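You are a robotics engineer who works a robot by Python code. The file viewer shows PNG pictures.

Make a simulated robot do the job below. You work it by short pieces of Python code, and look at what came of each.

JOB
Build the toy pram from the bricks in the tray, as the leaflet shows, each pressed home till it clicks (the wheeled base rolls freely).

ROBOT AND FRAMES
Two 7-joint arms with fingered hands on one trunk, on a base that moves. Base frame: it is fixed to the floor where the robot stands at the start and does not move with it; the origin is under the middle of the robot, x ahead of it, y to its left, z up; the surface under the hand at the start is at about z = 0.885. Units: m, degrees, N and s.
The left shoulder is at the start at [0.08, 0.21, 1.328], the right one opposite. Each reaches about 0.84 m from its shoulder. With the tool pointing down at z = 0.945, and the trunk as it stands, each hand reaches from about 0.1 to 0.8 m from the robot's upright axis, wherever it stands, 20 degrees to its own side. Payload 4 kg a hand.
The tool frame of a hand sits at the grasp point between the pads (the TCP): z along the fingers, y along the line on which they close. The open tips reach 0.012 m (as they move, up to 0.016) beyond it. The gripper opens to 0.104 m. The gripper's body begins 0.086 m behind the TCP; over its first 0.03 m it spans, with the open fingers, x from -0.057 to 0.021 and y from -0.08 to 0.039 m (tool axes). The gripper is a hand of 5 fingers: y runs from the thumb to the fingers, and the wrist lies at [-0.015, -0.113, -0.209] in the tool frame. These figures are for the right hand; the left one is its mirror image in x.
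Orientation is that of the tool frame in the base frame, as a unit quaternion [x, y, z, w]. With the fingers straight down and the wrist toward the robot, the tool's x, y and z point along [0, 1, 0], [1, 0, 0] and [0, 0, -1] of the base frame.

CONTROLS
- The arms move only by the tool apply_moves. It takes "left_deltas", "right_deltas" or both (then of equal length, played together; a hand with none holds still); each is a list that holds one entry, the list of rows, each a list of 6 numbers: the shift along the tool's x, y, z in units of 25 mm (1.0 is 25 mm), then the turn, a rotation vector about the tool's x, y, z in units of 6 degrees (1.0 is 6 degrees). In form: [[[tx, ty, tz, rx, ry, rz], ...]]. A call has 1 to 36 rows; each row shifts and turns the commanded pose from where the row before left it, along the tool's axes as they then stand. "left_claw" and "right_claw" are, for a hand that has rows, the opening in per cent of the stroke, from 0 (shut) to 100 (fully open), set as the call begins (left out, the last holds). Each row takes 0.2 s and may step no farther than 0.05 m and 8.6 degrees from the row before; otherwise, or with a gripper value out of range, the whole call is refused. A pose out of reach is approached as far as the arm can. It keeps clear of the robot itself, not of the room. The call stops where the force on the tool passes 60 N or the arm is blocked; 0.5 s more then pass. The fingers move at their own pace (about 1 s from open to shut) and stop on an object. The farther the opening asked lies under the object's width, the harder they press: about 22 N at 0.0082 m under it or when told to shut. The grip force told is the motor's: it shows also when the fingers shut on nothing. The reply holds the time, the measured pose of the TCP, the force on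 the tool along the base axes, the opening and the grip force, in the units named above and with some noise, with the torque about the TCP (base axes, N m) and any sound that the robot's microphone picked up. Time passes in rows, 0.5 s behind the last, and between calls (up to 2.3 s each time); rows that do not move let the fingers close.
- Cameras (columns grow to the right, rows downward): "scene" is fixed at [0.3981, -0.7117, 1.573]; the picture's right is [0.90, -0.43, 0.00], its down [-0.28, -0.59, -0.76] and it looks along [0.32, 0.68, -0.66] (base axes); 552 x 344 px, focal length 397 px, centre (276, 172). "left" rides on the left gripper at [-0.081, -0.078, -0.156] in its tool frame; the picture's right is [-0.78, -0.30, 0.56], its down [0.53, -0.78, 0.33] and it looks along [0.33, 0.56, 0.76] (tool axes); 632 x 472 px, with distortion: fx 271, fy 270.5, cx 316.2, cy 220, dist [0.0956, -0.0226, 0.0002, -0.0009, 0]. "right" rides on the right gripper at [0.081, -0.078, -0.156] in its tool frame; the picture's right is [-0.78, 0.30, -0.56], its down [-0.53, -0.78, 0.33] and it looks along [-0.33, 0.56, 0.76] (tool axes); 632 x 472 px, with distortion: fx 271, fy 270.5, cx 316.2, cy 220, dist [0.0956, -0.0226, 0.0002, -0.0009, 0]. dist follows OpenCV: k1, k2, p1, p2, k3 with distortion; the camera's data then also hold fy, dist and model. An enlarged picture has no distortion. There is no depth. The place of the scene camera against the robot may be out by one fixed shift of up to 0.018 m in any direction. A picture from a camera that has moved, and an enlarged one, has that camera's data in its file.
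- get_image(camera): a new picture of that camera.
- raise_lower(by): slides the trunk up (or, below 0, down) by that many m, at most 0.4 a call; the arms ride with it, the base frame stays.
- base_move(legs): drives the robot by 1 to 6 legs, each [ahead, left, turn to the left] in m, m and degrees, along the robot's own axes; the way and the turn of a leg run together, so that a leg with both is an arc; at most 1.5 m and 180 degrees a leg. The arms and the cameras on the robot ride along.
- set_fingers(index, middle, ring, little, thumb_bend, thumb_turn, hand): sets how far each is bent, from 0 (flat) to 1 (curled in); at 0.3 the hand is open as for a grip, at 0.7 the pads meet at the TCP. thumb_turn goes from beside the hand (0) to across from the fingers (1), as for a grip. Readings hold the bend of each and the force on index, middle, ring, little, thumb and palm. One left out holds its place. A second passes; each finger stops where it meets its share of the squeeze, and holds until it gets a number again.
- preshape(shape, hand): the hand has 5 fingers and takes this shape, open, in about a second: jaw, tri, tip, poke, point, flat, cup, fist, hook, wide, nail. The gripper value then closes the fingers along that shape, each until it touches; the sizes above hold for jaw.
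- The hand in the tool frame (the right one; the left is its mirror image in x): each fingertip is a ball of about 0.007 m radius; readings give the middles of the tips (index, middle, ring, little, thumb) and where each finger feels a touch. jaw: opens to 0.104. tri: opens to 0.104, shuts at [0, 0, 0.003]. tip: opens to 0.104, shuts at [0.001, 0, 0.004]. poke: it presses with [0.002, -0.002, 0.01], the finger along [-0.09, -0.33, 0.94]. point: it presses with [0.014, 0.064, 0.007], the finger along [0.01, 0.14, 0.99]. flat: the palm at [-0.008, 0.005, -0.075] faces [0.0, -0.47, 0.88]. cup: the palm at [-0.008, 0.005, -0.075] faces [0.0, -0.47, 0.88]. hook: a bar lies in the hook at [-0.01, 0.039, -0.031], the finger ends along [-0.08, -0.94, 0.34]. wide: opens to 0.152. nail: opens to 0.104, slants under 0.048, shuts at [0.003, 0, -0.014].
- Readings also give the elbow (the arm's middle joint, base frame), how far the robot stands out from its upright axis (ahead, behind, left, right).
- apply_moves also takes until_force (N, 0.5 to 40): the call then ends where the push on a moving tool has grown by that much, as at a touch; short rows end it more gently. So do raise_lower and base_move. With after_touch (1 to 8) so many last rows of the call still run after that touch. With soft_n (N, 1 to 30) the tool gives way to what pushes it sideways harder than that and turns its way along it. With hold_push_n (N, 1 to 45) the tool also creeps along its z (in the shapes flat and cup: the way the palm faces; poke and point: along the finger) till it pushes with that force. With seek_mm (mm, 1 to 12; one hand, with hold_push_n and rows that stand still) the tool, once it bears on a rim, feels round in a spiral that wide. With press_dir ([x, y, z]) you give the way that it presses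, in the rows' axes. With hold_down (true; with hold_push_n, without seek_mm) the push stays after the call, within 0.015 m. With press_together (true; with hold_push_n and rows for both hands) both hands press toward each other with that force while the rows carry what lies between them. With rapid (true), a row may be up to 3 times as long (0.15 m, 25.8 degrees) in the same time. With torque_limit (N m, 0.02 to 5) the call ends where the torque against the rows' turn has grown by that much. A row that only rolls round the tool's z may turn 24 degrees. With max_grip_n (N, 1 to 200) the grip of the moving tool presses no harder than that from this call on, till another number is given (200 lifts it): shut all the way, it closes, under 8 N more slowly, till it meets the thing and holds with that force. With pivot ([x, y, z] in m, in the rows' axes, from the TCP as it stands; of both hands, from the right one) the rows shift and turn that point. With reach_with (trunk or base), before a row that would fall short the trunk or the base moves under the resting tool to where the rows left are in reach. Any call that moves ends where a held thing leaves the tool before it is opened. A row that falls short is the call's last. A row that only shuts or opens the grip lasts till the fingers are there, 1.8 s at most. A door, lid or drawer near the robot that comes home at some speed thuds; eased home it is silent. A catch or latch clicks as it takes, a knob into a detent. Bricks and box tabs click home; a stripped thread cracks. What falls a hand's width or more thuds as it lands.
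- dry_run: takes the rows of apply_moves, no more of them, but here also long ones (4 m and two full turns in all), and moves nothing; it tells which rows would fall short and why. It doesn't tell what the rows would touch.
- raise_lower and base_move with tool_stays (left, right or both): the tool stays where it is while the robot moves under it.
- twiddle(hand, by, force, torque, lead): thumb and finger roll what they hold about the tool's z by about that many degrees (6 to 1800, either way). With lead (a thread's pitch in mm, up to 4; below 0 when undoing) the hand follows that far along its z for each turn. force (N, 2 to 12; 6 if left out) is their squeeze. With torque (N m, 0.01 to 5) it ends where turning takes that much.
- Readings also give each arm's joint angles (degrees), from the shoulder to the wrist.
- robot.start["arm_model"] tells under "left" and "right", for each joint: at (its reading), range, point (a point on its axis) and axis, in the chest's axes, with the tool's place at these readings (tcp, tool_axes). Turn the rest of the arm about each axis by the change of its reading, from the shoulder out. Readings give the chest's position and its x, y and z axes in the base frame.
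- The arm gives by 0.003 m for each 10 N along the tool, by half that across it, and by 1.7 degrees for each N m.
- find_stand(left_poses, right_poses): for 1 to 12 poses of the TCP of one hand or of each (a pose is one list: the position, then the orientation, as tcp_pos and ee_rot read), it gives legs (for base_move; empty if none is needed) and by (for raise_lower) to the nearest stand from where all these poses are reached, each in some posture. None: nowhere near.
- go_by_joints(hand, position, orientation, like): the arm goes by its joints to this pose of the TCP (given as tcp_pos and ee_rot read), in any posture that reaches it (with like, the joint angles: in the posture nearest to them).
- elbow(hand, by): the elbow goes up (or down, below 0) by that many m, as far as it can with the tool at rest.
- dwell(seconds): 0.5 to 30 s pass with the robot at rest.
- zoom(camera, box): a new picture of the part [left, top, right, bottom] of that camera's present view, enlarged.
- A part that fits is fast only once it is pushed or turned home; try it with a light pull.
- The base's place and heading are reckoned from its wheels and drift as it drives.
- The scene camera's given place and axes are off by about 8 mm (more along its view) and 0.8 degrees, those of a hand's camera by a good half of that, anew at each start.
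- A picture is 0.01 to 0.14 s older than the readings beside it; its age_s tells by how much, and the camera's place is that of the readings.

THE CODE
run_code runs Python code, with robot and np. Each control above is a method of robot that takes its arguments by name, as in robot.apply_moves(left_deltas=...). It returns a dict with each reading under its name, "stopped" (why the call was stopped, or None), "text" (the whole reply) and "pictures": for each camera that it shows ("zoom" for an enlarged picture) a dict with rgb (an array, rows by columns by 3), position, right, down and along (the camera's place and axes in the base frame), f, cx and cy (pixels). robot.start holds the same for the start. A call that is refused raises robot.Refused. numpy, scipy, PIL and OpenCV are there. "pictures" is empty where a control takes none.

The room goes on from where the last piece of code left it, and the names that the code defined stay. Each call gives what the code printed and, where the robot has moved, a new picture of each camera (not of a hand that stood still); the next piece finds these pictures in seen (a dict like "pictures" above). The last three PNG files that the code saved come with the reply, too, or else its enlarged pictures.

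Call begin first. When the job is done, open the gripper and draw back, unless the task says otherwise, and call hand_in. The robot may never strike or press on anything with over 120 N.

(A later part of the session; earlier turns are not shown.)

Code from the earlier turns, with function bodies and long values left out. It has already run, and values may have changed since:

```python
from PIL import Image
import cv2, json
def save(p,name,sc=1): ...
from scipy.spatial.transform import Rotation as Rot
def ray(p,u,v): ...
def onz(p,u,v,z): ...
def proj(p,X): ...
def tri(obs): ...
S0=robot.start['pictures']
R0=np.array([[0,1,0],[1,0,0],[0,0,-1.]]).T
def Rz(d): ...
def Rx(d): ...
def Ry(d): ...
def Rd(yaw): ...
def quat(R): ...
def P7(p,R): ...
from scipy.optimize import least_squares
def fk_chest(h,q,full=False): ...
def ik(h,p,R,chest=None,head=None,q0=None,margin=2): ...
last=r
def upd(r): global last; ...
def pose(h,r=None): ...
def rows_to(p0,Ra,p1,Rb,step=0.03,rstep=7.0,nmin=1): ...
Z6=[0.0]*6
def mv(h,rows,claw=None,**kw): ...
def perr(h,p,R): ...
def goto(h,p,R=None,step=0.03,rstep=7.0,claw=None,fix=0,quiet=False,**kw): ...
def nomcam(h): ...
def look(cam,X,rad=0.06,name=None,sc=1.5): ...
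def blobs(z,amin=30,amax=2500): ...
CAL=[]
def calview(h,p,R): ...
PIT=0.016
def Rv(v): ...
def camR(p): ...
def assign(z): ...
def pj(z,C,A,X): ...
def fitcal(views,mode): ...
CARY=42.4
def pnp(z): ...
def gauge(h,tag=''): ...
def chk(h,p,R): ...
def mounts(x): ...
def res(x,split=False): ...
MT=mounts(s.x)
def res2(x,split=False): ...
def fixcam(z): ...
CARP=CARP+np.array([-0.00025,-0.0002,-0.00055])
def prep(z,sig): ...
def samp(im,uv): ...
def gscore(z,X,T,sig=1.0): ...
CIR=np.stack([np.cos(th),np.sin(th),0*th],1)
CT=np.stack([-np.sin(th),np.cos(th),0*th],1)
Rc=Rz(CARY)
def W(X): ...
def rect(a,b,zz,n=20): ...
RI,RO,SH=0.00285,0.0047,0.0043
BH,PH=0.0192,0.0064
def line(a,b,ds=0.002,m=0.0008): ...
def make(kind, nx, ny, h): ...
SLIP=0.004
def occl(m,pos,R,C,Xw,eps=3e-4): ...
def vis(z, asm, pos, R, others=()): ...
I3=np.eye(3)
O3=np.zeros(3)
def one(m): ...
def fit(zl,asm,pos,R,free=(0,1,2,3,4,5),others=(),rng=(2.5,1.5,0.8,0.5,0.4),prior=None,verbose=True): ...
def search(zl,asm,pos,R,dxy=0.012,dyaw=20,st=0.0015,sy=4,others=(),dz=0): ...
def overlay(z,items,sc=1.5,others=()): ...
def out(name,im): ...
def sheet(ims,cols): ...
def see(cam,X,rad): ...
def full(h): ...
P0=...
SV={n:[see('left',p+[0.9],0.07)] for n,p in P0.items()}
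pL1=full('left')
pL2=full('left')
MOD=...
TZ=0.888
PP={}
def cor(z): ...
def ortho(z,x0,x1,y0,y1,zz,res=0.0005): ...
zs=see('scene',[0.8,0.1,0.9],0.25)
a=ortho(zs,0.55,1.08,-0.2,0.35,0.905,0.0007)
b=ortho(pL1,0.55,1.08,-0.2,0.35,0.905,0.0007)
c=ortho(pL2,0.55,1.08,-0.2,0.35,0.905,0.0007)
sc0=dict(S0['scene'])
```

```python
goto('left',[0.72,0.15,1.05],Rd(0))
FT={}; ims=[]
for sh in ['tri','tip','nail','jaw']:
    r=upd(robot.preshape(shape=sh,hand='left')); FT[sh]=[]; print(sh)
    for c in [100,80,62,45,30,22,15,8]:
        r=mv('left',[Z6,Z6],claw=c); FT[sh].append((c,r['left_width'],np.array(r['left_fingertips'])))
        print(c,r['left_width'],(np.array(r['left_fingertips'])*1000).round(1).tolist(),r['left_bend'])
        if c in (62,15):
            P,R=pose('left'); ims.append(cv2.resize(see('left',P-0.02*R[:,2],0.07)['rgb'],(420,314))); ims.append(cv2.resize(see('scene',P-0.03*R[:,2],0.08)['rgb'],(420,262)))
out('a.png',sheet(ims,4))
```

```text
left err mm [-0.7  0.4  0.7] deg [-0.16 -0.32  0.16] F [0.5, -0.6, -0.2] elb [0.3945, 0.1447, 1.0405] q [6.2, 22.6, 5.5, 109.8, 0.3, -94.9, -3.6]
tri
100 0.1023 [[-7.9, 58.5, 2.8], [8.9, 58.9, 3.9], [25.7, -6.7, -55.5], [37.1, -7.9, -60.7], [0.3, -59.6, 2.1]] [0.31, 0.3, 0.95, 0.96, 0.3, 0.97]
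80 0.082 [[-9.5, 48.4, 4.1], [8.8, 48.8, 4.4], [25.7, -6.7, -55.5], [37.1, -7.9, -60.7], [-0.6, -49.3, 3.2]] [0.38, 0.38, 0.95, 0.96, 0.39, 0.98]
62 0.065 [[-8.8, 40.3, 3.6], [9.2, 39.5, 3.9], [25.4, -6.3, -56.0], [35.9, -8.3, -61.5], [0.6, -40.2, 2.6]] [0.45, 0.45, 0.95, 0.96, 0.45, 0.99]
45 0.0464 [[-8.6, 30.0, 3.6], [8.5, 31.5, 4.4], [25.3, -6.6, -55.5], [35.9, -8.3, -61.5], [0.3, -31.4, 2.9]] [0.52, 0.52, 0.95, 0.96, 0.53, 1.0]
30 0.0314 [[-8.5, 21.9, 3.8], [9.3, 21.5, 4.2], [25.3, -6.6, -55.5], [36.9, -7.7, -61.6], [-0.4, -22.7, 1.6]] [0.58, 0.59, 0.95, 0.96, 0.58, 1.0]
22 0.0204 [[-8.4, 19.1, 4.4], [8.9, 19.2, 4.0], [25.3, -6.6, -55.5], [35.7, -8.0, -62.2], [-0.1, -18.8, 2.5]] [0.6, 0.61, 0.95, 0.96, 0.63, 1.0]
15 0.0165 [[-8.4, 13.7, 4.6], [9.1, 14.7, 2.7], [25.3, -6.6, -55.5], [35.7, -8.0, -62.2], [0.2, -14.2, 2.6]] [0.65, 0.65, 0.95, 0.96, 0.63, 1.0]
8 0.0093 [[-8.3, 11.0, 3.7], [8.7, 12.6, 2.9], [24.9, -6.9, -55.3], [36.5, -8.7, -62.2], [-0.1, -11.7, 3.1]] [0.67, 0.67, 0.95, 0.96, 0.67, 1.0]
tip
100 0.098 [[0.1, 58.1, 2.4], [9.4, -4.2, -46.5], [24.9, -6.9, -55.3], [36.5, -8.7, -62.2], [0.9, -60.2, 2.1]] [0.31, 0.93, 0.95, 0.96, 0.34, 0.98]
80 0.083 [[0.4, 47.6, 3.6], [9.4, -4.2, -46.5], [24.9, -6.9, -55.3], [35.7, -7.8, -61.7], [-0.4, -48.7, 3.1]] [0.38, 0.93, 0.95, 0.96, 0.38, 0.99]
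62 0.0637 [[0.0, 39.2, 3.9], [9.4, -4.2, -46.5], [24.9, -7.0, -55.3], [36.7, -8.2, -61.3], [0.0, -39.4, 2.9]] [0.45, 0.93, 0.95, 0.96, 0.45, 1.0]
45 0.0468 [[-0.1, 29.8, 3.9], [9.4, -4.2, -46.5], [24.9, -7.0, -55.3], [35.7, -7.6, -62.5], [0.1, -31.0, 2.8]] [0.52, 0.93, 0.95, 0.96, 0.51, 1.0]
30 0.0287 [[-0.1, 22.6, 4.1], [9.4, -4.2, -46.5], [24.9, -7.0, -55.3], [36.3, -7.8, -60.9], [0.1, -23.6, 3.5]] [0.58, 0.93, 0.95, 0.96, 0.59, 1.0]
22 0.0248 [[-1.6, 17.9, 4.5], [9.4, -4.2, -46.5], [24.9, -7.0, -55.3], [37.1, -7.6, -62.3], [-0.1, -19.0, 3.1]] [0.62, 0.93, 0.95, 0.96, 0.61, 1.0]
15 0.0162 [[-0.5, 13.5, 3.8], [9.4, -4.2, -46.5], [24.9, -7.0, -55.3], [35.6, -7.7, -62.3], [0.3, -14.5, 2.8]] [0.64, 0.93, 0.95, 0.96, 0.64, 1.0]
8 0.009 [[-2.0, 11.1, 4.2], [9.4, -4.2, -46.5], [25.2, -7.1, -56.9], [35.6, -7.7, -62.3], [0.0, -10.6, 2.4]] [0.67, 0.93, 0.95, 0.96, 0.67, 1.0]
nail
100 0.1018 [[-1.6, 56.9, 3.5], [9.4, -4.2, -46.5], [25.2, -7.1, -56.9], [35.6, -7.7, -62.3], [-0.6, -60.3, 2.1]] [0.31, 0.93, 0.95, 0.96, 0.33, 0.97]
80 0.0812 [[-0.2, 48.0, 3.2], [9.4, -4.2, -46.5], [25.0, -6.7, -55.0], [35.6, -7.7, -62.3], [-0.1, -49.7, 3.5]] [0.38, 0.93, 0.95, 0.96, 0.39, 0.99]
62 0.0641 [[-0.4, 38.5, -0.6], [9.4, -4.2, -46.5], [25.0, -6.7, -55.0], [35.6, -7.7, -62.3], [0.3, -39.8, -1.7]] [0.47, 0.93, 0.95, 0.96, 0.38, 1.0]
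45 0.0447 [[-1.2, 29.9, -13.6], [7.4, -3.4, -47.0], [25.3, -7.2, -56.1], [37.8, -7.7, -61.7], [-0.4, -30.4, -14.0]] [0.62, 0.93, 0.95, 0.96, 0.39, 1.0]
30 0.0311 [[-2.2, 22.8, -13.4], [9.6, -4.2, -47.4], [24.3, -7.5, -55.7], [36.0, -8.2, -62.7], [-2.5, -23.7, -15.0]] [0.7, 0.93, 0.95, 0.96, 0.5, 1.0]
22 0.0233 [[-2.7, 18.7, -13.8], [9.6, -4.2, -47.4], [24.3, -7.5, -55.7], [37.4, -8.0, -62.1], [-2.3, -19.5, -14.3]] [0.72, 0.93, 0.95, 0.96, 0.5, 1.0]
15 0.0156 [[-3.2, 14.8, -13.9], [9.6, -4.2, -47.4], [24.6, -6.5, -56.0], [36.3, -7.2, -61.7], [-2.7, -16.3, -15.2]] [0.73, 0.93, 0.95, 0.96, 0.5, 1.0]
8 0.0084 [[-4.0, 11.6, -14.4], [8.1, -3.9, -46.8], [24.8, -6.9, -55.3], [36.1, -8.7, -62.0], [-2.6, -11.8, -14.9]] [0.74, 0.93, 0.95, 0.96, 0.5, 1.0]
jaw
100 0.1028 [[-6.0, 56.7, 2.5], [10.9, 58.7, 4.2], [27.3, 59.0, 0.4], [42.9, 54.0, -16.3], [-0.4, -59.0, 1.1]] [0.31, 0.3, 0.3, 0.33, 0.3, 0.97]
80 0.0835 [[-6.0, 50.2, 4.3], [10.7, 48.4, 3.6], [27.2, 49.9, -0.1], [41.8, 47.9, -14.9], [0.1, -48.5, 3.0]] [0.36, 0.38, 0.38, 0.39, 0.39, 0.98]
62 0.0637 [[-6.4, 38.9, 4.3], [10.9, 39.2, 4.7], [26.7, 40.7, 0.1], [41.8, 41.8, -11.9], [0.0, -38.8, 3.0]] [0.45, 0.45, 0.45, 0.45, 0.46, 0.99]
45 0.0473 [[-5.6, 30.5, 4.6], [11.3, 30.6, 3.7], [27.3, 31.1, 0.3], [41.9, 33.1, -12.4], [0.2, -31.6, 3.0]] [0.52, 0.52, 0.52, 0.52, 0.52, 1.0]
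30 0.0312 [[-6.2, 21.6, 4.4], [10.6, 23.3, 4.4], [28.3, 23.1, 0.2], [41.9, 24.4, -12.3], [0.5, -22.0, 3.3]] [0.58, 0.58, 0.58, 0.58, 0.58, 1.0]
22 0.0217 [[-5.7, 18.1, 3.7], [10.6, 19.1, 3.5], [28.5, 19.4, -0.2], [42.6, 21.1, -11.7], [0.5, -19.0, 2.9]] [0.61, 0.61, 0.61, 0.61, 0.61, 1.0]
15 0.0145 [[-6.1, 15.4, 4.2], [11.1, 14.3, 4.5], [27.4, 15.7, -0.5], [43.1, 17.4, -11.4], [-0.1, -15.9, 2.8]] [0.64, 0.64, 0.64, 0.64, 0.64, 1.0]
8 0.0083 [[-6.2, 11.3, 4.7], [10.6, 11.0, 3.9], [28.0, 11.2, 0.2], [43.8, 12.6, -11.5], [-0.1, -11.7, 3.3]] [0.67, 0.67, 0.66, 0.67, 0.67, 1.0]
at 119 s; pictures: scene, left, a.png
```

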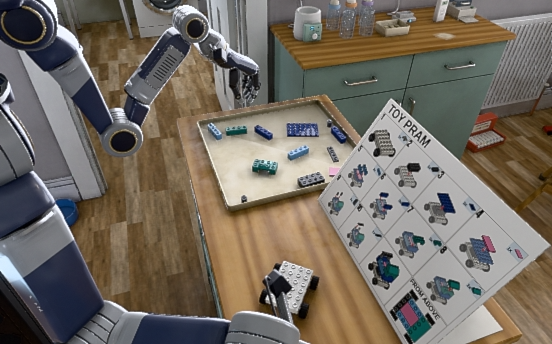

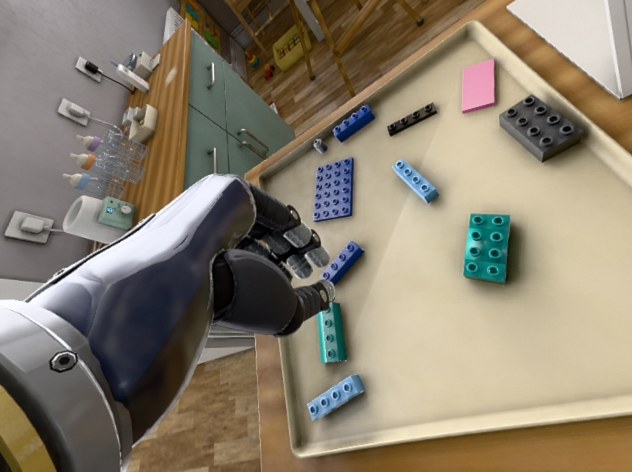

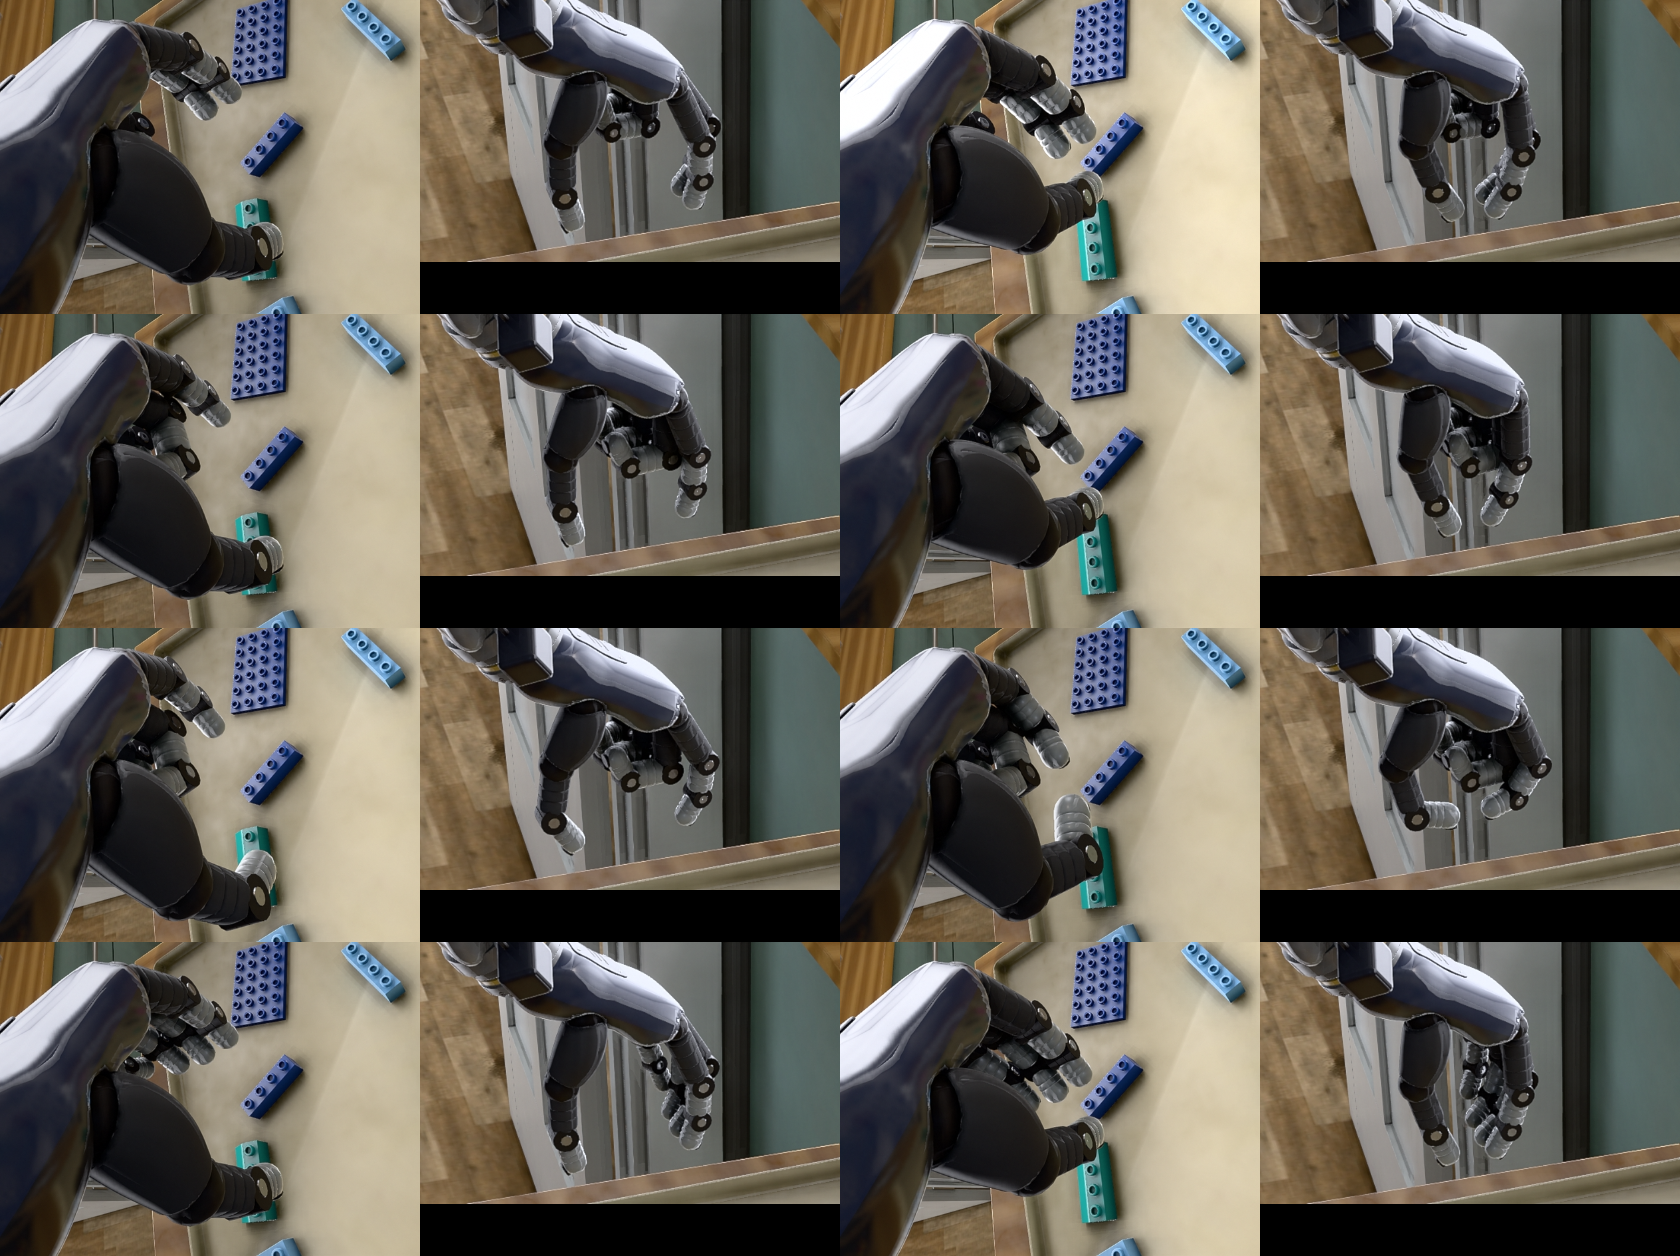

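```python
RPARK=(np.array([0.43,-0.58,0.97]),Rd(-40)); chk('right',*RPARK)
goto('right',[0.45,-0.58,1.0],Rd(-35)); goto('right',*RPARK)
def yawof(R): return np.degrees(np.arctan2(R[1,0],R[0,0]))
def pct(w): return float(np.clip(w/0.104*100,0,100))
def settle(): return upd(robot.dwell(seconds=0.5))
def tool(z):
    t,Q=MT[z['cam']]; R=z['A']@Q.T; return z['C']-R@t,R
upd(robot.preshape(shape='tri',hand='left'))
p,R=PP['blk']; Rg=Rd(yawof(R))
goto('left',[0.76,0.0,1.0],Rg,claw=pct(0.078)); goto('left',p+[0,0,0.06],Rg); settle()
z=see('left',p+[0,0,0.02],0.055); p1,R1=fit([z],one(MOD['blk']),p,R,free=(0,1,2,5)); print(tool(z)[0],last['left_tcp_pos'],last['left_width'])
for hh in [0.018,0.0186,0.0192,0.0198]:
    fit([z],one(make('brick',4,2,hh)),p1+[0,0,BH-hh],R1,rng=(0.5,0.4,0.3))
out('a.png',overlay(z,[(one(MOD['blk']),p1,R1)]))
```

```text
right res 0.0 q [ 66.   6.  -4. 111.  18. -83. -26.] elb [ 0.242 -0.275  1.028] wrist [ 0.333 -0.519  1.179]
right err mm [-0.7  1.4  0.8] deg [ 0.05 -0.1  -0.33] F [-0.3, -0.4, -0.6] elb [0.2491, -0.3022, 1.0317] q [65.0, 11.4, -5.5, 111.7, 19.7, -90.3, -26.0]
right err mm [-1.4  0.2  0.7] deg [0.01 0.26 0.57] F [0.2, 0.1, 0.9] elb [0.2432, -0.2756, 1.0272] q [66.1, 5.8, -4.0, 110.9, 18.1, -84.0, -27.1]
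left err mm [-0.3 -0.1 -0.3] deg [0.16 0.16 0.06] F [-0.2, -0.5, 0.2] elb [0.4081, 0.1144, 1.0507] q [-10.3, 26.5, -3.8, 91.6, -10.8, -83.2, 18.7]
left err mm [ 0.7  0.4 -1.7] deg [ 0.08  0.24 -0.1 ] F [-0.1, 0.4, -0.5] elb [0.4406, 0.0904, 1.0724] q [-14.9, 34.6, -5.4, 69.0, -13.6, -70.3, 27.7]
  fit pos [806.33 -63.88 888.35] ypr [-6.11  0.    0.  ] inl 37/357 mad 0.036
[ 0.8086 -0.0605  0.9472] [0.8095, -0.0609, 0.9474] 0.0773
  fit pos [804.69 -64.21 890.33] ypr [-4.02  6.58  1.4 ] inl 44/357 mad 0.038
  fit pos [804.78 -64.01 889.88] ypr [-4.24  5.69  2.64] inl 44/357 mad 0.034
  fit pos [804.91 -63.74 889.06] ypr [-4.33  5.54  2.51] inl 44/357 mad 0.040
  fit pos [805.36 -63.46 887.82] ypr [-4.62  4.8   1.6 ] inl 41/357 mad 0.036
at 126 s; pictures: scene, right, left, a.png
```

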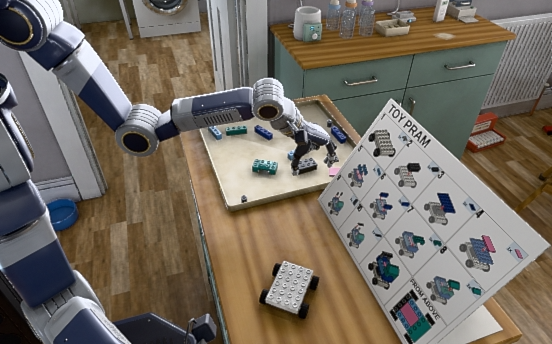

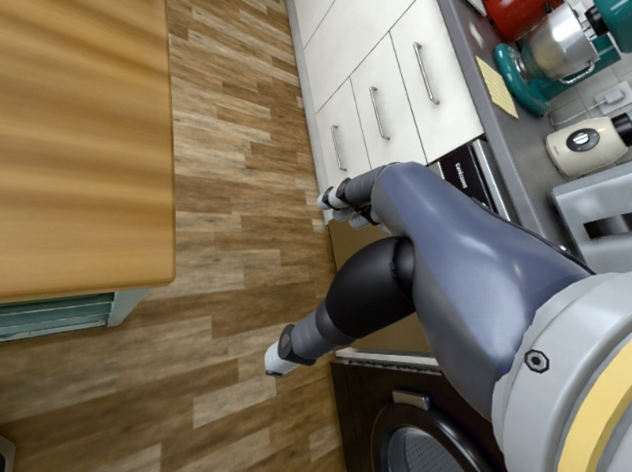

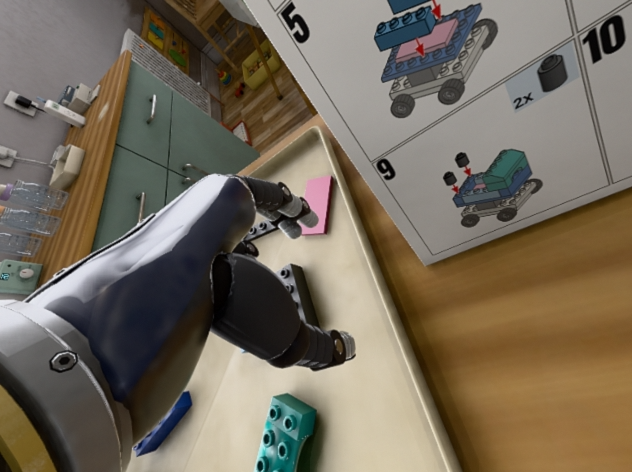

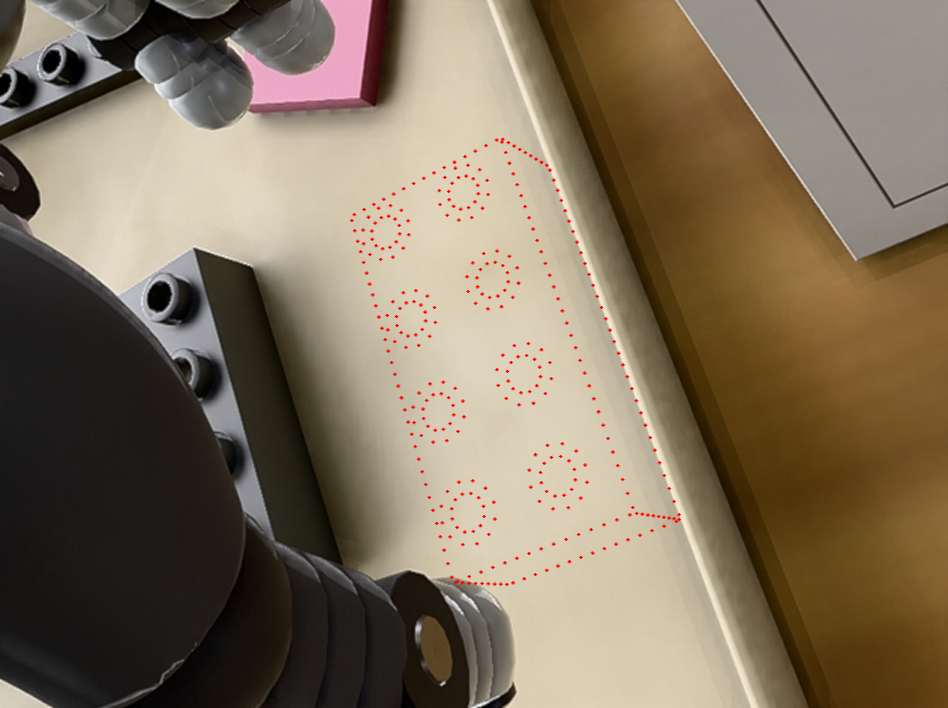

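```python
print(last['text'])
z=see('scene',[0.8,0.05,0.9],0.14)
out('a.png',overlay(z,[(one(MOD[n]),*PP[n]) for n in PP],2))
save(z,'b.png',2)
```

```text
clock: 126.2
left_tcp_pos: [0.8095, -0.0609, 0.9474]
left_ee_rot: [0.715, 0.699, -0.001, -0.002]
left_ft_force: [0.6, 0.2, 0.4]
left_mean force: [0.47, -0.2, 0.07]
left_moment: [0.0, 0.01, -0.01]
left_width: 0.0773
left_grasp_force: 0.0
left_shape: tri
left_bend: [0.4, 0.4, 0.95, 0.96, 0.4, 0.99]
left_finger forces: [0.0, 0.1, 0.1, 0.0, 0.1, 0.1]
left_fingertips: [[-0.009, 0.0464, 0.004], [0.0091, 0.0464, 0.0037], [0.025, -0.007, -0.0546], [0.0374, -0.0079, -0.0625], [0.0002, -0.0471, 0.0026]]
left_joint angles: [-14.9, 34.6, -5.4, 68.9, -13.6, -70.3, 27.7]
left_elbow: [0.4406, 0.0904, 1.0724]
right_tcp_pos: [0.4304, -0.5801, 0.9692]
right_ee_rot: [0.906, 0.424, -0.002, -0.001]
right_ft_force: [-0.2, -0.3, -0.1]
right_mean force: [0.06, 0.06, 0.09]
right_moment: [0.03, -0.01, 0.0]
right_width: 0.1036
right_grasp_force: 0.1
right_shape: jaw
right_bend: [0.3, 0.3, 0.3, 0.3, 0.3, 0.97]
right_finger forces: [0.0, 0.0, 0.0, 0.0, 0.1, 0.1]
right_fingertips: [[0.0055, 0.0578, 0.0033], [-0.0115, 0.0587, 0.0042], [-0.0282, 0.0592, 0.0006], [-0.0435, 0.0572, -0.0185], [0.0002, -0.0591, 0.0023]]
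right_joint angles: [66.0, 5.7, -4.0, 111.0, 17.8, -83.9, -26.6]
right_elbow: [0.2432, -0.2756, 1.0272]
trunk travel left (down, up): [-0.703, 0.137]
robot x, y, heading: [0.1902, -0.0466, -7.7]
stands out: [0.687, 0.27, 0.288, 0.573]
chest position: [0.1927, -0.0474, 1.328]
chest axes: [[0.9905, -0.1372, -0.0021], [0.1372, 0.9905, 0.0009], [0.002, -0.0011, 1.0]]
at 126 s; pictures: a.png, b.png
```

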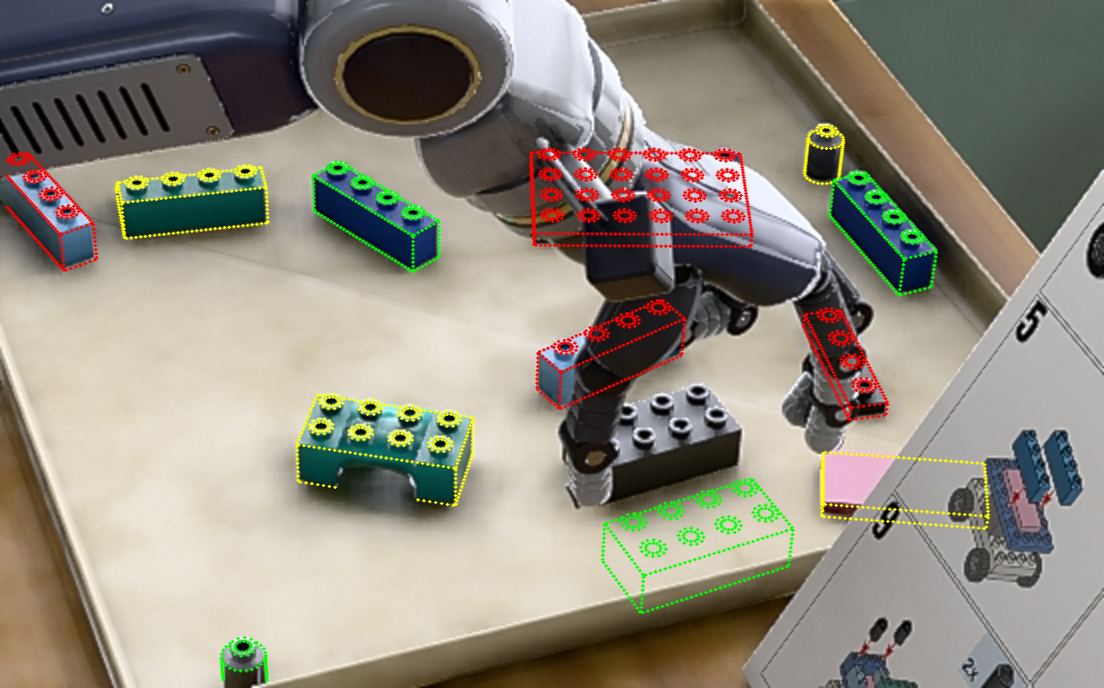

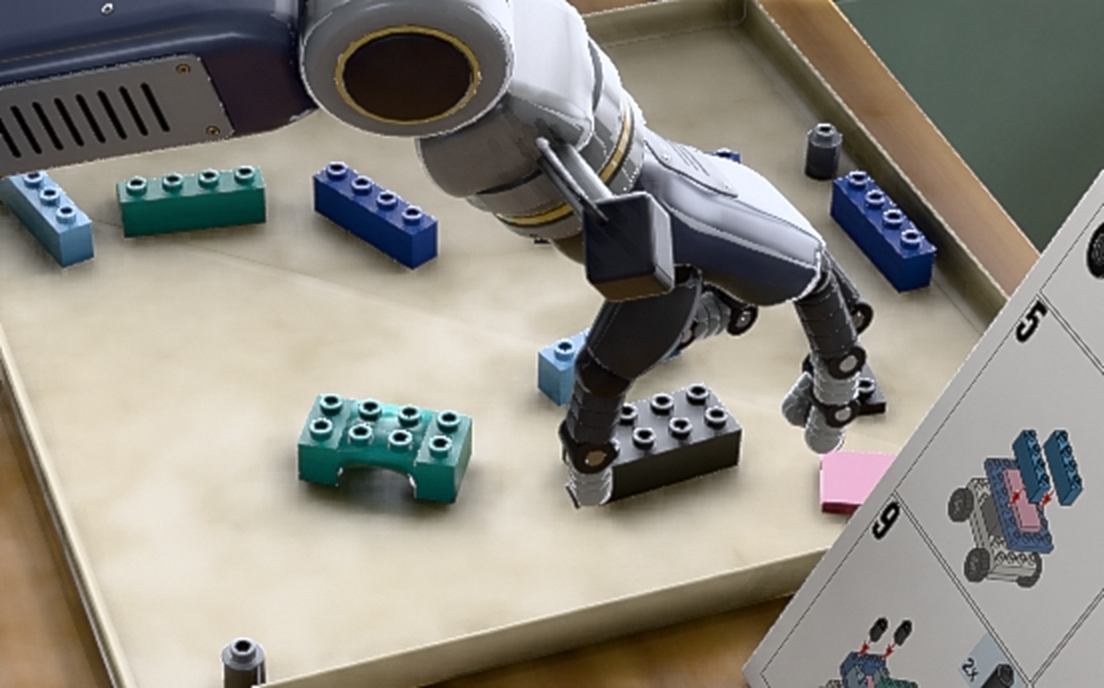

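```python
zs=see('scene',[0.81,-0.015,0.9],0.06)
goto('left',[0.825,0.0,0.965],Rg); settle()
z=see('left',[0.81,-0.015,0.9],0.055)
p,R=search([z,zs],one(MOD['blk']),np.array([0.81,-0.015,0.8888]),PP['blk'][1],dxy=0.016,dyaw=12)
PP['blk']=p1,R1=fit([z],one(MOD['blk']),p,R,free=(0,1,2,5))
for hh in [0.018,0.0186,0.0192,0.0198]:
    fit([z],one(make('brick',4,2,hh)),p1+[0,0,BH-hh],R1,rng=(0.5,0.4,0.3))
out('a.png',overlay(z,[(one(MOD['blk']),p1,R1)]))
```

```text
left err mm [-1.3  0.9  0.6] deg [-0.   -0.32 -0.26] F [-0.1, 0.0, -0.5] elb [0.4426, 0.1098, 1.0684] q [-8.0, 33.7, -3.0, 73.5, -9.3, -71.4, 17.6]
  fit pos [821.46  -0.81 887.17] ypr [-1.95  0.    0.  ] inl 265/357 mad 0.093
  fit pos [821.26  -1.26 888.68] ypr [-1.93  0.18 -0.79] inl 276/357 mad 0.082
  fit pos [821.33  -1.03 888.1 ] ypr [-1.93  0.05 -0.23] inl 270/357 mad 0.081
  fit pos [821.4   -0.84 887.47] ypr [-1.96 -0.06  0.19] inl 273/357 mad 0.081
  fit pos [821.44  -0.58 886.8 ] ypr [-1.89 -0.08  0.69] inl 287/357 mad 0.086
at 128 s; pictures: scene, left, a.png
```

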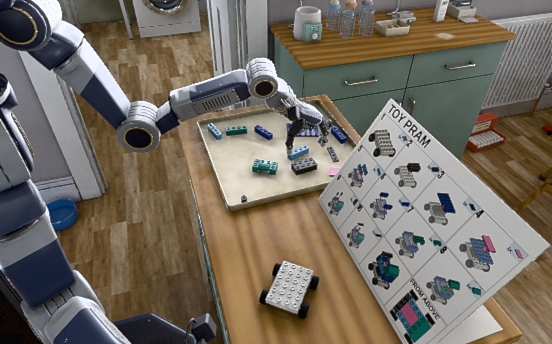

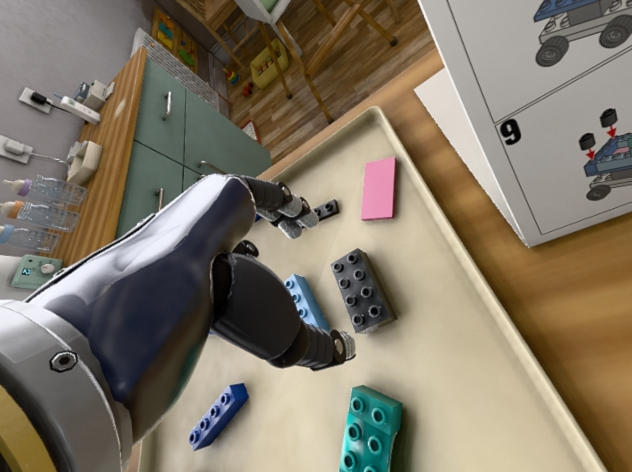

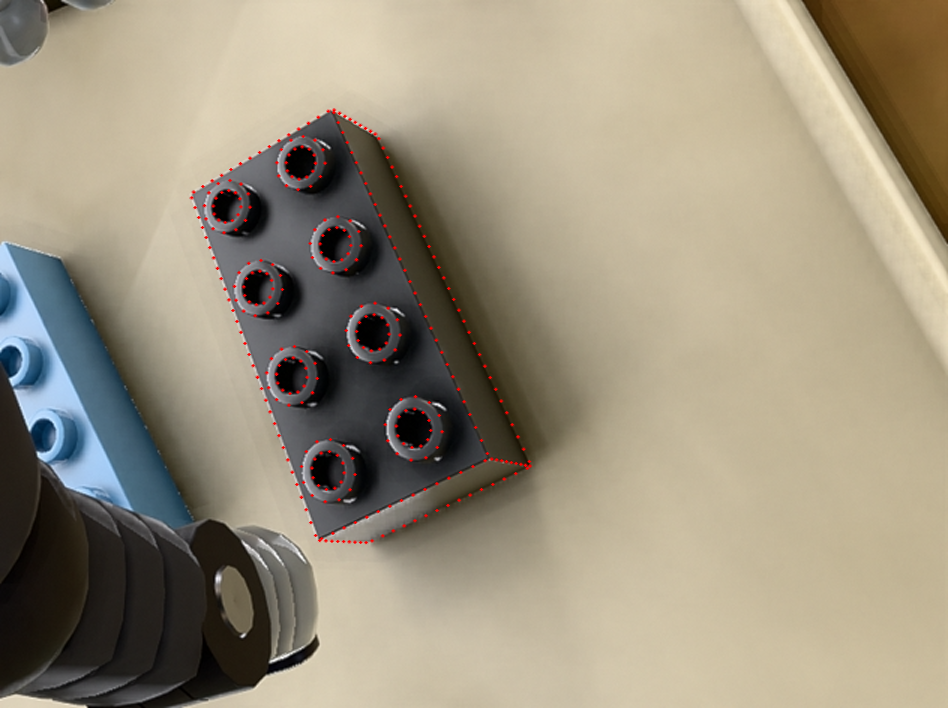

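```python
GAM=0.5
def prep(z,sig):
    k=('g',sig,GAM)
    if k not in z:
        im=((z['rgb'].astype(np.float32)+4)/259)**GAM*259
        im=cv2.GaussianBlur(im,(0,0),sig)
        z[k]=(cv2.Sobel(im,cv2.CV_32F,1,0,ksize=3)/8,cv2.Sobel(im,cv2.CV_32F,0,1,ksize=3)/8)
    return z[k]
CP=CARP-[0,0,SH+0.0096]
for GAM in [0.5,1,1.5,2.2]:
    print('gam',GAM); fit([z],one(MOD['blk']),p1,R1,rng=(1,0.5,0.4,0.3))
    for k in (12,17): fit([CAL[k]],one(MOD['car']),CP,Rc,rng=(1,0.5,0.4,0.3))
print(CP)
```

```text
gam 0.5
  fit pos [821.4   -0.83 887.44] ypr [-1.94 -0.02  0.18] inl 273/357 mad 0.079
  fit pos [ 612.83 -321.52  906.8 ] ypr [42.37  0.11 -0.07] inl 743/822 mad 0.068
  fit pos [ 612.87 -321.51  906.78] ypr [42.37  0.12 -0.31] inl 689/822 mad 0.069
gam 1
  fit pos [821.42  -0.79 887.3 ] ypr [-1.93 -0.01  0.16] inl 255/357 mad 0.091
  fit pos [ 612.88 -321.52  906.71] ypr [42.38  0.09 -0.04] inl 730/822 mad 0.069
  fit pos [ 612.88 -321.49  906.73] ypr [42.38  0.1  -0.25] inl 677/822 mad 0.087
gam 1.5
  fit pos [821.46  -0.74 887.03] ypr [-1.9   0.11  0.06] inl 244/357 mad 0.086
  fit pos [ 612.9  -321.51  906.66] ypr [42.38  0.07 -0.02] inl 721/822 mad 0.086
  fit pos [ 612.86 -321.47  906.74] ypr [42.39  0.12 -0.2 ] inl 649/822 mad 0.089
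gam 2.2
  fit pos [821.36  -1.3  887.15] ypr [-1.92  0.11 -1.07] inl 222/357 mad 0.077
  fit pos [ 612.92 -321.5   906.62] ypr [42.39  0.06  0.04] inl 694/822 mad 0.089
  fit pos [ 612.87 -321.45  906.73] ypr [42.38  0.13 -0.14] inl 625/822 mad 0.107
[ 0.6129 -0.3214  0.9068]
at 128 s; pictures: none, as the robot has not moved
```

```python
GAM=0.5
def rep(h):
    print(h,'tcp',last[h+'_tcp_pos'],'F',last[h+'_ft_force'],'mF',last.get(h+'_mean force'),'M',last[h+'_moment'],'w',last[h+'_width'],'grip',last[h+'_grasp_force'],'ff',last[h+'_finger forces'],'tips',(np.array(last[h+'_fingertips'])[[0,1,4]]*1000).round(1).tolist())
def extra(r):
    keys=('clock','left_','right_','trunk travel','robot x','stands out','chest ','left joints','right joints')
    t=[l for l in r['text'].split('\n') if not l.startswith(keys)]
    if t: print('>>',' | '.join(t))
def inhand(z,p,R):
    P,Q=tool(z); pl_,Rl=Q.T@(p-P),Q.T@R; return pl_,Rl
def show_inhand(pl_,Rl):
    print('  in hand mm',(pl_*1000).round(2),'ypr',Rot.from_matrix(R0@Rl).as_euler('ZYX',degrees=True).round(2))
Rg=Rd(-1.9); g=np.array([0.8212,-0.0013,0.9025])
goto('left',g+[0,0,0.03],Rg); goto('left',g,Rg,step=0.008,until_force=4); rep('left')
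z=see('left',g,0.055); p,R=fit([z],one(MOD['blk']),*PP['blk']); show_inhand(*inhand(z,p,R))
r=mv('left',[Z6]*5,claw=0); extra(r); rep('left')
goto('left',g+[0,0,0.04],Rg,step=0.008); settle(); rep('left')
z=see('left',g+[0,0,0.04],0.055); p,R=fit([z],one(MOD['blk']),p+[0,0,0.04],R,rng=(4,2.5,1.5,.8,.5,.4)); IH=inhand(z,p,R); show_inhand(*IH)
out('a.png',overlay(z,[(one(MOD['blk']),p,R)]))
```

```text
left err mm [ 1.  -0.3  0.2] deg [-0.08  0.08  0.2 ] F [0.3, -0.6, -0.2] elb [0.4344, 0.1135, 1.0625] q [-8.1, 31.7, -3.1, 70.2, -9.4, -66.5, 18.6]
left err mm [-0.3  0.  -1.5] deg [0.08 0.08 0.2 ] F [0.2, 0.6, 1.0] elb [0.4261, 0.1167, 1.0605] q [-8.1, 30.1, -3.2, 66.5, -10.0, -61.3, 19.7]
left tcp [0.8209, -0.0013, 0.901] F [0.2, 0.6, 1.0] mF [-0.03, 0.28, -0.45] M [-0.01, -0.01, -0.01] w 0.0773 grip 0.0 ff [0.1, 0.0, 0.0, 0.0, 0.1, 0.0] tips [[-9.0, 46.4, 4.0], [9.1, 46.4, 3.7], [0.2, -47.1, 2.6]]
  fit pos [822.85  -0.65 887.49] ypr [-2.03 -0.54  0.25] inl 261/357 mad 0.085
  in hand mm [ 0.32  2.61 14.17] ypr [-0.34 -0.64  0.27]
left tcp [0.8212, -0.0014, 0.9015] F [-1.1, 1.3, 0.4] mF [-0.08, 0.05, -0.02] M [-0.02, 0.01, 0.03] w 0.0542 grip 22.3 ff [11.0, 11.0, 0.0, 0.0, 21.9, 0.0] tips [[-8.6, 37.3, 3.5], [10.0, 37.0, 4.0], [0.1, -36.6, 3.3]]
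left err mm [-0.6  1.6  1. ] deg [ 0.    0.   -0.21] F [0.8, -0.2, 0.2] elb [0.4339, 0.1149, 1.0635] q [-7.9, 32.0, -3.0, 71.8, -8.9, -68.2, 17.4]
left tcp [0.8206, 0.0004, 0.9432] F [0.6, 0.2, -0.1] mF [-0.41, 0.21, -0.41] M [0.0, 0.0, 0.01] w 0.0542 grip 22.2 ff [10.9, 10.9, 0.0, 0.0, 21.8, 0.1] tips [[-8.6, 37.3, 3.5], [10.0, 37.0, 4.0], [0.1, -36.6, 3.3]]
  fit pos [821.92   0.63 928.03] ypr [-2.11 -0.54  0.1 ] inl 261/357 mad 0.078
  in hand mm [ 0.42  1.2  14.58] ypr [ 0.03 -0.64  0.23]
at 134 s; pictures: scene, left, a.png
```

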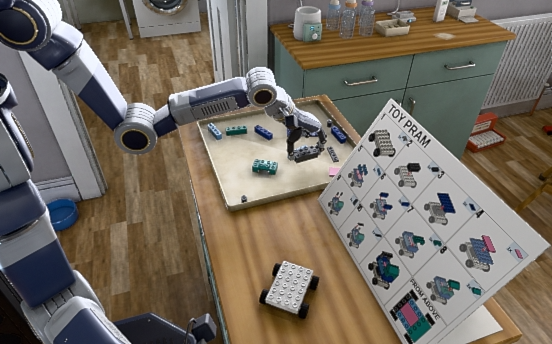

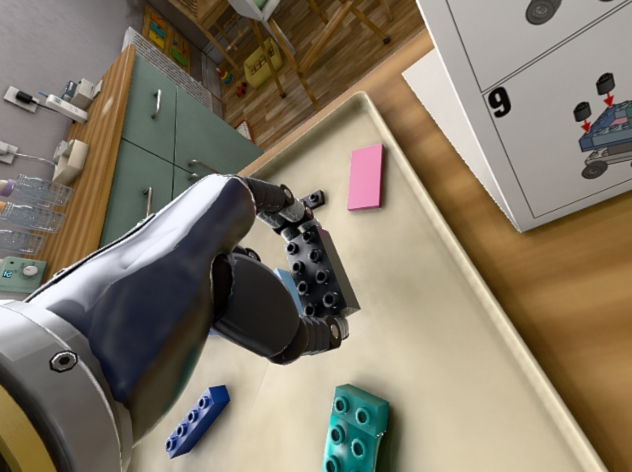

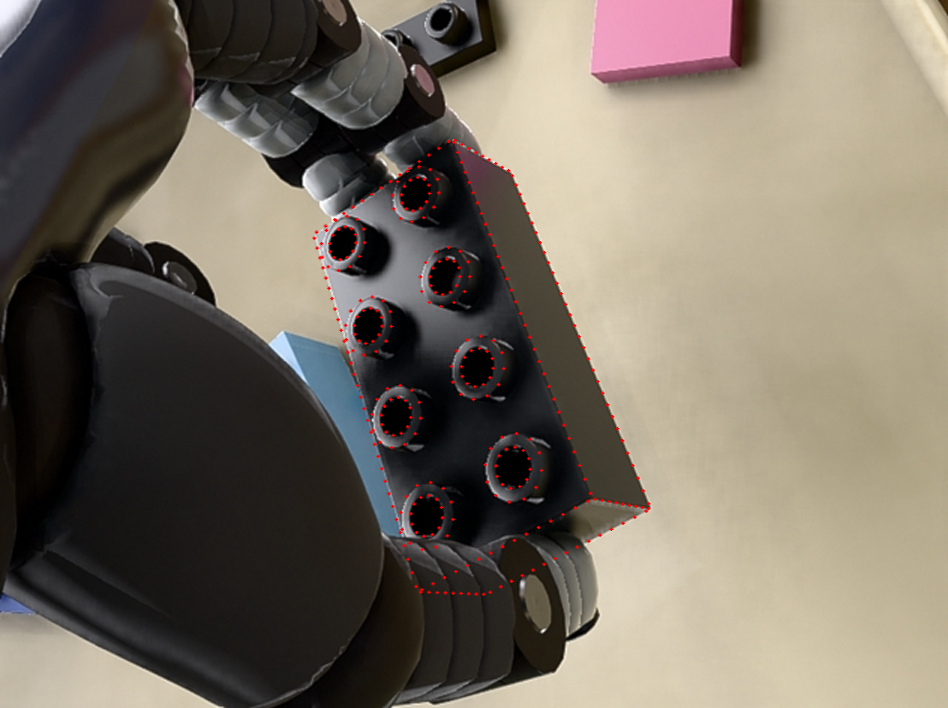

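```python
ASM=[(MOD['car'],np.array([0,0,-0.0096]),I3)]
CAR=[CARP-[0,0,SH],Rz(CARY)]
def tgt(lp,lyaw): return CAR[0]+CAR[1]@np.array(lp,float),CAR[1]@Rz(lyaw)
def toolfor(p,R):
    Q=R@IH[1].T; return p-Q@IH[0],Q
def reg(z,others=(),rng=(2.5,1.5,.8,.5,.4),verbose=False):
    # move the camera so that the pram sits at CAR in this picture
    p,R=fit([z],ASM,*CAR,others=others,rng=rng,verbose=verbose); D=CAR[1]@R.T
    z=dict(z); z['C']=CAR[0]+D@(z['C']-p); z['A']=D@z['A']; return z,p,R
def relerr(p,R,lp,lyaw,tag=''):
    e=(CAR[1].T@(p-CAR[0])-lp)*1000; a=np.degrees(Rot.from_matrix(CAR[1].T@R@Rz(lyaw).T).as_rotvec())
    print('  ',tag,'err uvz',e.round(2),'rot',a.round(2)); return e,a
def measure(h,n,lp,lyaw,cams=('scene',),rad=0.06,carfree=(0,1,5),name='a.png',rfree=(0,1,2,3,4,5),srch=False,carcams=None):
    global IH
    settle(); m=MOD[n]; ctr=CAR[0]+CAR[1]@(np.array(lp)*[.5,.5,.8]+[0,0,.008])
    zh=see(h,ctr,rad); zo=[see(c,ctr,rad+0.005) for c in cams]
    P,Q=tool(zh); p,R=P+Q@IH[0],Q@IH[1]
    p,R=fit([zh],one(m),p,R,free=rfree,verbose=False); oth=[(m,p,R)]
    zc=zo[:1] if (zo and cams[0]=='scene') else [zh]
    if srch: CAR[0],CAR[1]=search(zc,ASM,*CAR,dxy=0.012,dyaw=6,sy=2,others=oth)
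    print('car',end=''); CAR[0],CAR[1]=fit(zc,ASM,*CAR,free=carfree,others=oth)
    zh2,pc,Rc_=reg(zh,oth); print('   handcam sees car off by',((pc-CAR[0])*1000).round(2),np.degrees(Rot.from_matrix(Rc_@CAR[1].T).as_rotvec()).round(2))
    zo2=[z if z['cam']=='scene' else reg(z,oth)[0] for z in zo]
    P2,Q2=tool(zh2); p,R=P2+Q2@Q.T@(p-P),Q2@Q.T@R
    oc=[(mm,CAR[0]+CAR[1]@pp,CAR[1]@QQ) for mm,pp,QQ in ASM]
    p1,R1=fit([zh2],one(m),p,R,free=rfree,others=oc,rng=(1,.5,.4),verbose=False); relerr(p1,R1,lp,lyaw,'hand ')
    if zo:
        p1,R1=fit([zh2]+zo2,one(m),p1,R1,free=rfree,others=oc,rng=(1.5,1,.6,.5))
    e,a=relerr(p1,R1,lp,lyaw,'joint'); IH=inhand(zh2,p1,R1); show_inhand(*IH)
    out(name,sheet([overlay(z,[(ASM,*CAR),(one(m),p1,R1)],1.3 if z['cam']!='scene' else 1.6) for z in [zh2]+zo2],2))
    return p1,R1
def correct(h,p,R,lp,lyaw,dz,rot=True,**kw):
    # relative move that takes the part from (p,R) to the target raised by dz
    pt,Rt=tgt(lp,lyaw); pt=pt+[0,0,dz]
    if not rot: Rt=R
    Qa=R@IH[1].T; Pa=p-Qa@IH[0]; Pb,Qb=toolfor(pt,Rt)
    rows=rows_to(Pa,Qa,Pb,Qb,0.01,3); print('  move',((Pb-Pa)*1000).round(2)); return mv(h,rows,**kw)
lp,ly=np.array([0,0,0.]),-90
goto('left',[0.74,-0.06,1.0],Rd(-15)); p,R=tgt(lp,ly); P,Q=toolfor(p,R)
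goto('left',P+[0,0,0.06],Q); goto('left',P+[0,0,0.016],Q,step=0.015)
p,R=measure('left','blk',lp,ly)
```

```text
left err mm [-1.2 -1.5 -0.8] deg [ 0.19 -0.43 -0.27] F [-0.3, 0.8, 0.1] elb [0.409, 0.111, 1.0517] q [-13.6, 26.7, -7.1, 91.4, -5.3, -81.5, 12.7]
left err mm [ 1.6 -1.7  2.7] deg [-0.31  0.63  0.45] F [-0.3, -0.5, 0.6] elb [0.4308, 0.0241, 1.0882] q [-38.0, 41.2, -17.9, 69.4, 2.9, -73.7, 16.6]
left err mm [ 0.8  0.9 -1.2] deg [ 0.11 -0.43 -0.02] F [0.8, -0.1, -0.7] elb [0.4196, 0.0356, 1.0774] q [-38.0, 37.5, -18.8, 65.6, 1.3, -66.1, 16.7]
car  fit pos [ 612.82 -321.41  916.45] ypr [42.39  0.    0.  ] inl 324/521 mad 0.092
   handcam sees car off by [ 0.01 -0.3  -0.62] [-0.05 -0.18 -0.  ]
   hand  err uvz [ 1.74 -0.15 14.9 ] rot [-0.19  0.22  0.53]
  fit pos [ 613.28 -320.13  932.47] ypr [-46.85   0.27  -0.02] inl 436/714 mad 0.111
   joint err uvz [ 1.2   0.63 16.02] rot [0.27 0.03 0.76]
  in hand mm [-0.42  0.52 13.82] ypr [ 0.82 -0.28 -0.05]
at 139 s; pictures: scene, left, a.png
```

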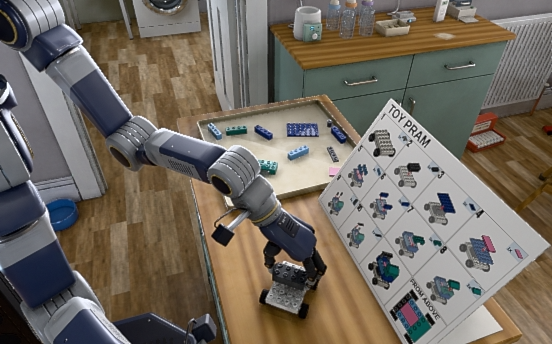

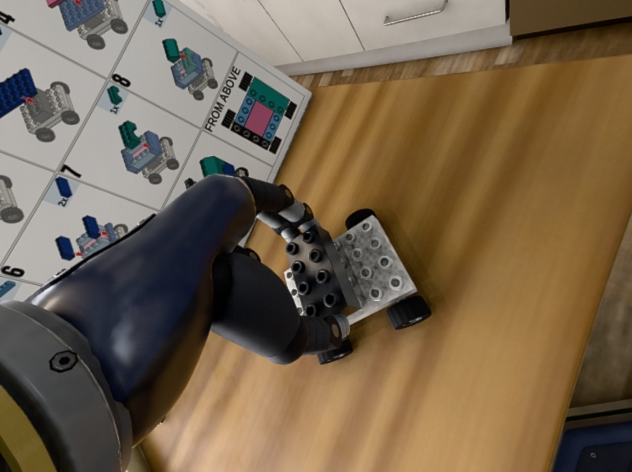

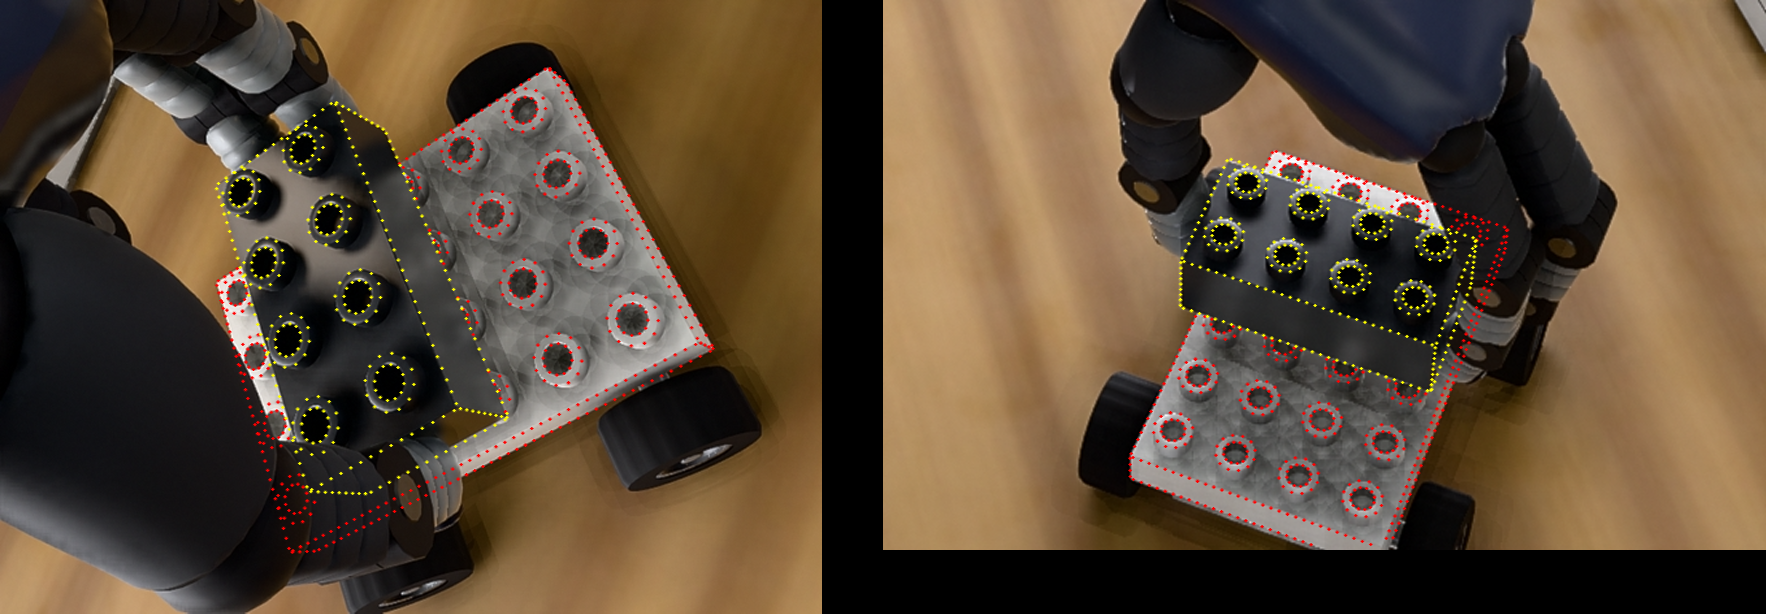

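```python
correct('left',p,R,lp,ly,0.0065); p,R=measure('left','blk',lp,ly); rep('left')
```

```text
move [-0.5  -1.24 -9.52]
car  fit pos [ 612.82 -321.44  916.45] ypr [42.37  0.    0.  ] inl 302/476 mad 0.093
   handcam sees car off by [ 0.7  -0.29 -0.82] [ 0.01 -0.2   0.05]
   hand  err uvz [ 0.6  -0.83  6.27] rot [-0.09  0.5  -1.14]
  fit pos [ 613.08 -321.38  923.74] ypr [-48.5    0.34  -0.13] inl 421/714 mad 0.096
   joint err uvz [ 0.23 -0.13  7.29] rot [ 0.34  0.13 -0.87]
  in hand mm [-0.04  0.55 13.79] ypr [ 0.22 -0.26 -0.12]
left tcp [0.6134, -0.3223, 0.9367] F [-0.3, -0.2, 0.0] mF [0.4, 0.36, -0.24] M [-0.01, 0.04, 0.0] w 0.054 grip 22.0 ff [10.7, 11.1, 0.0, 0.0, 21.8, 0.1] tips [[-9.3, 36.5, 4.5], [8.8, 36.5, 4.7], [-0.1, -35.8, 3.2]]
at 140 s; pictures: scene, left, a.png
```

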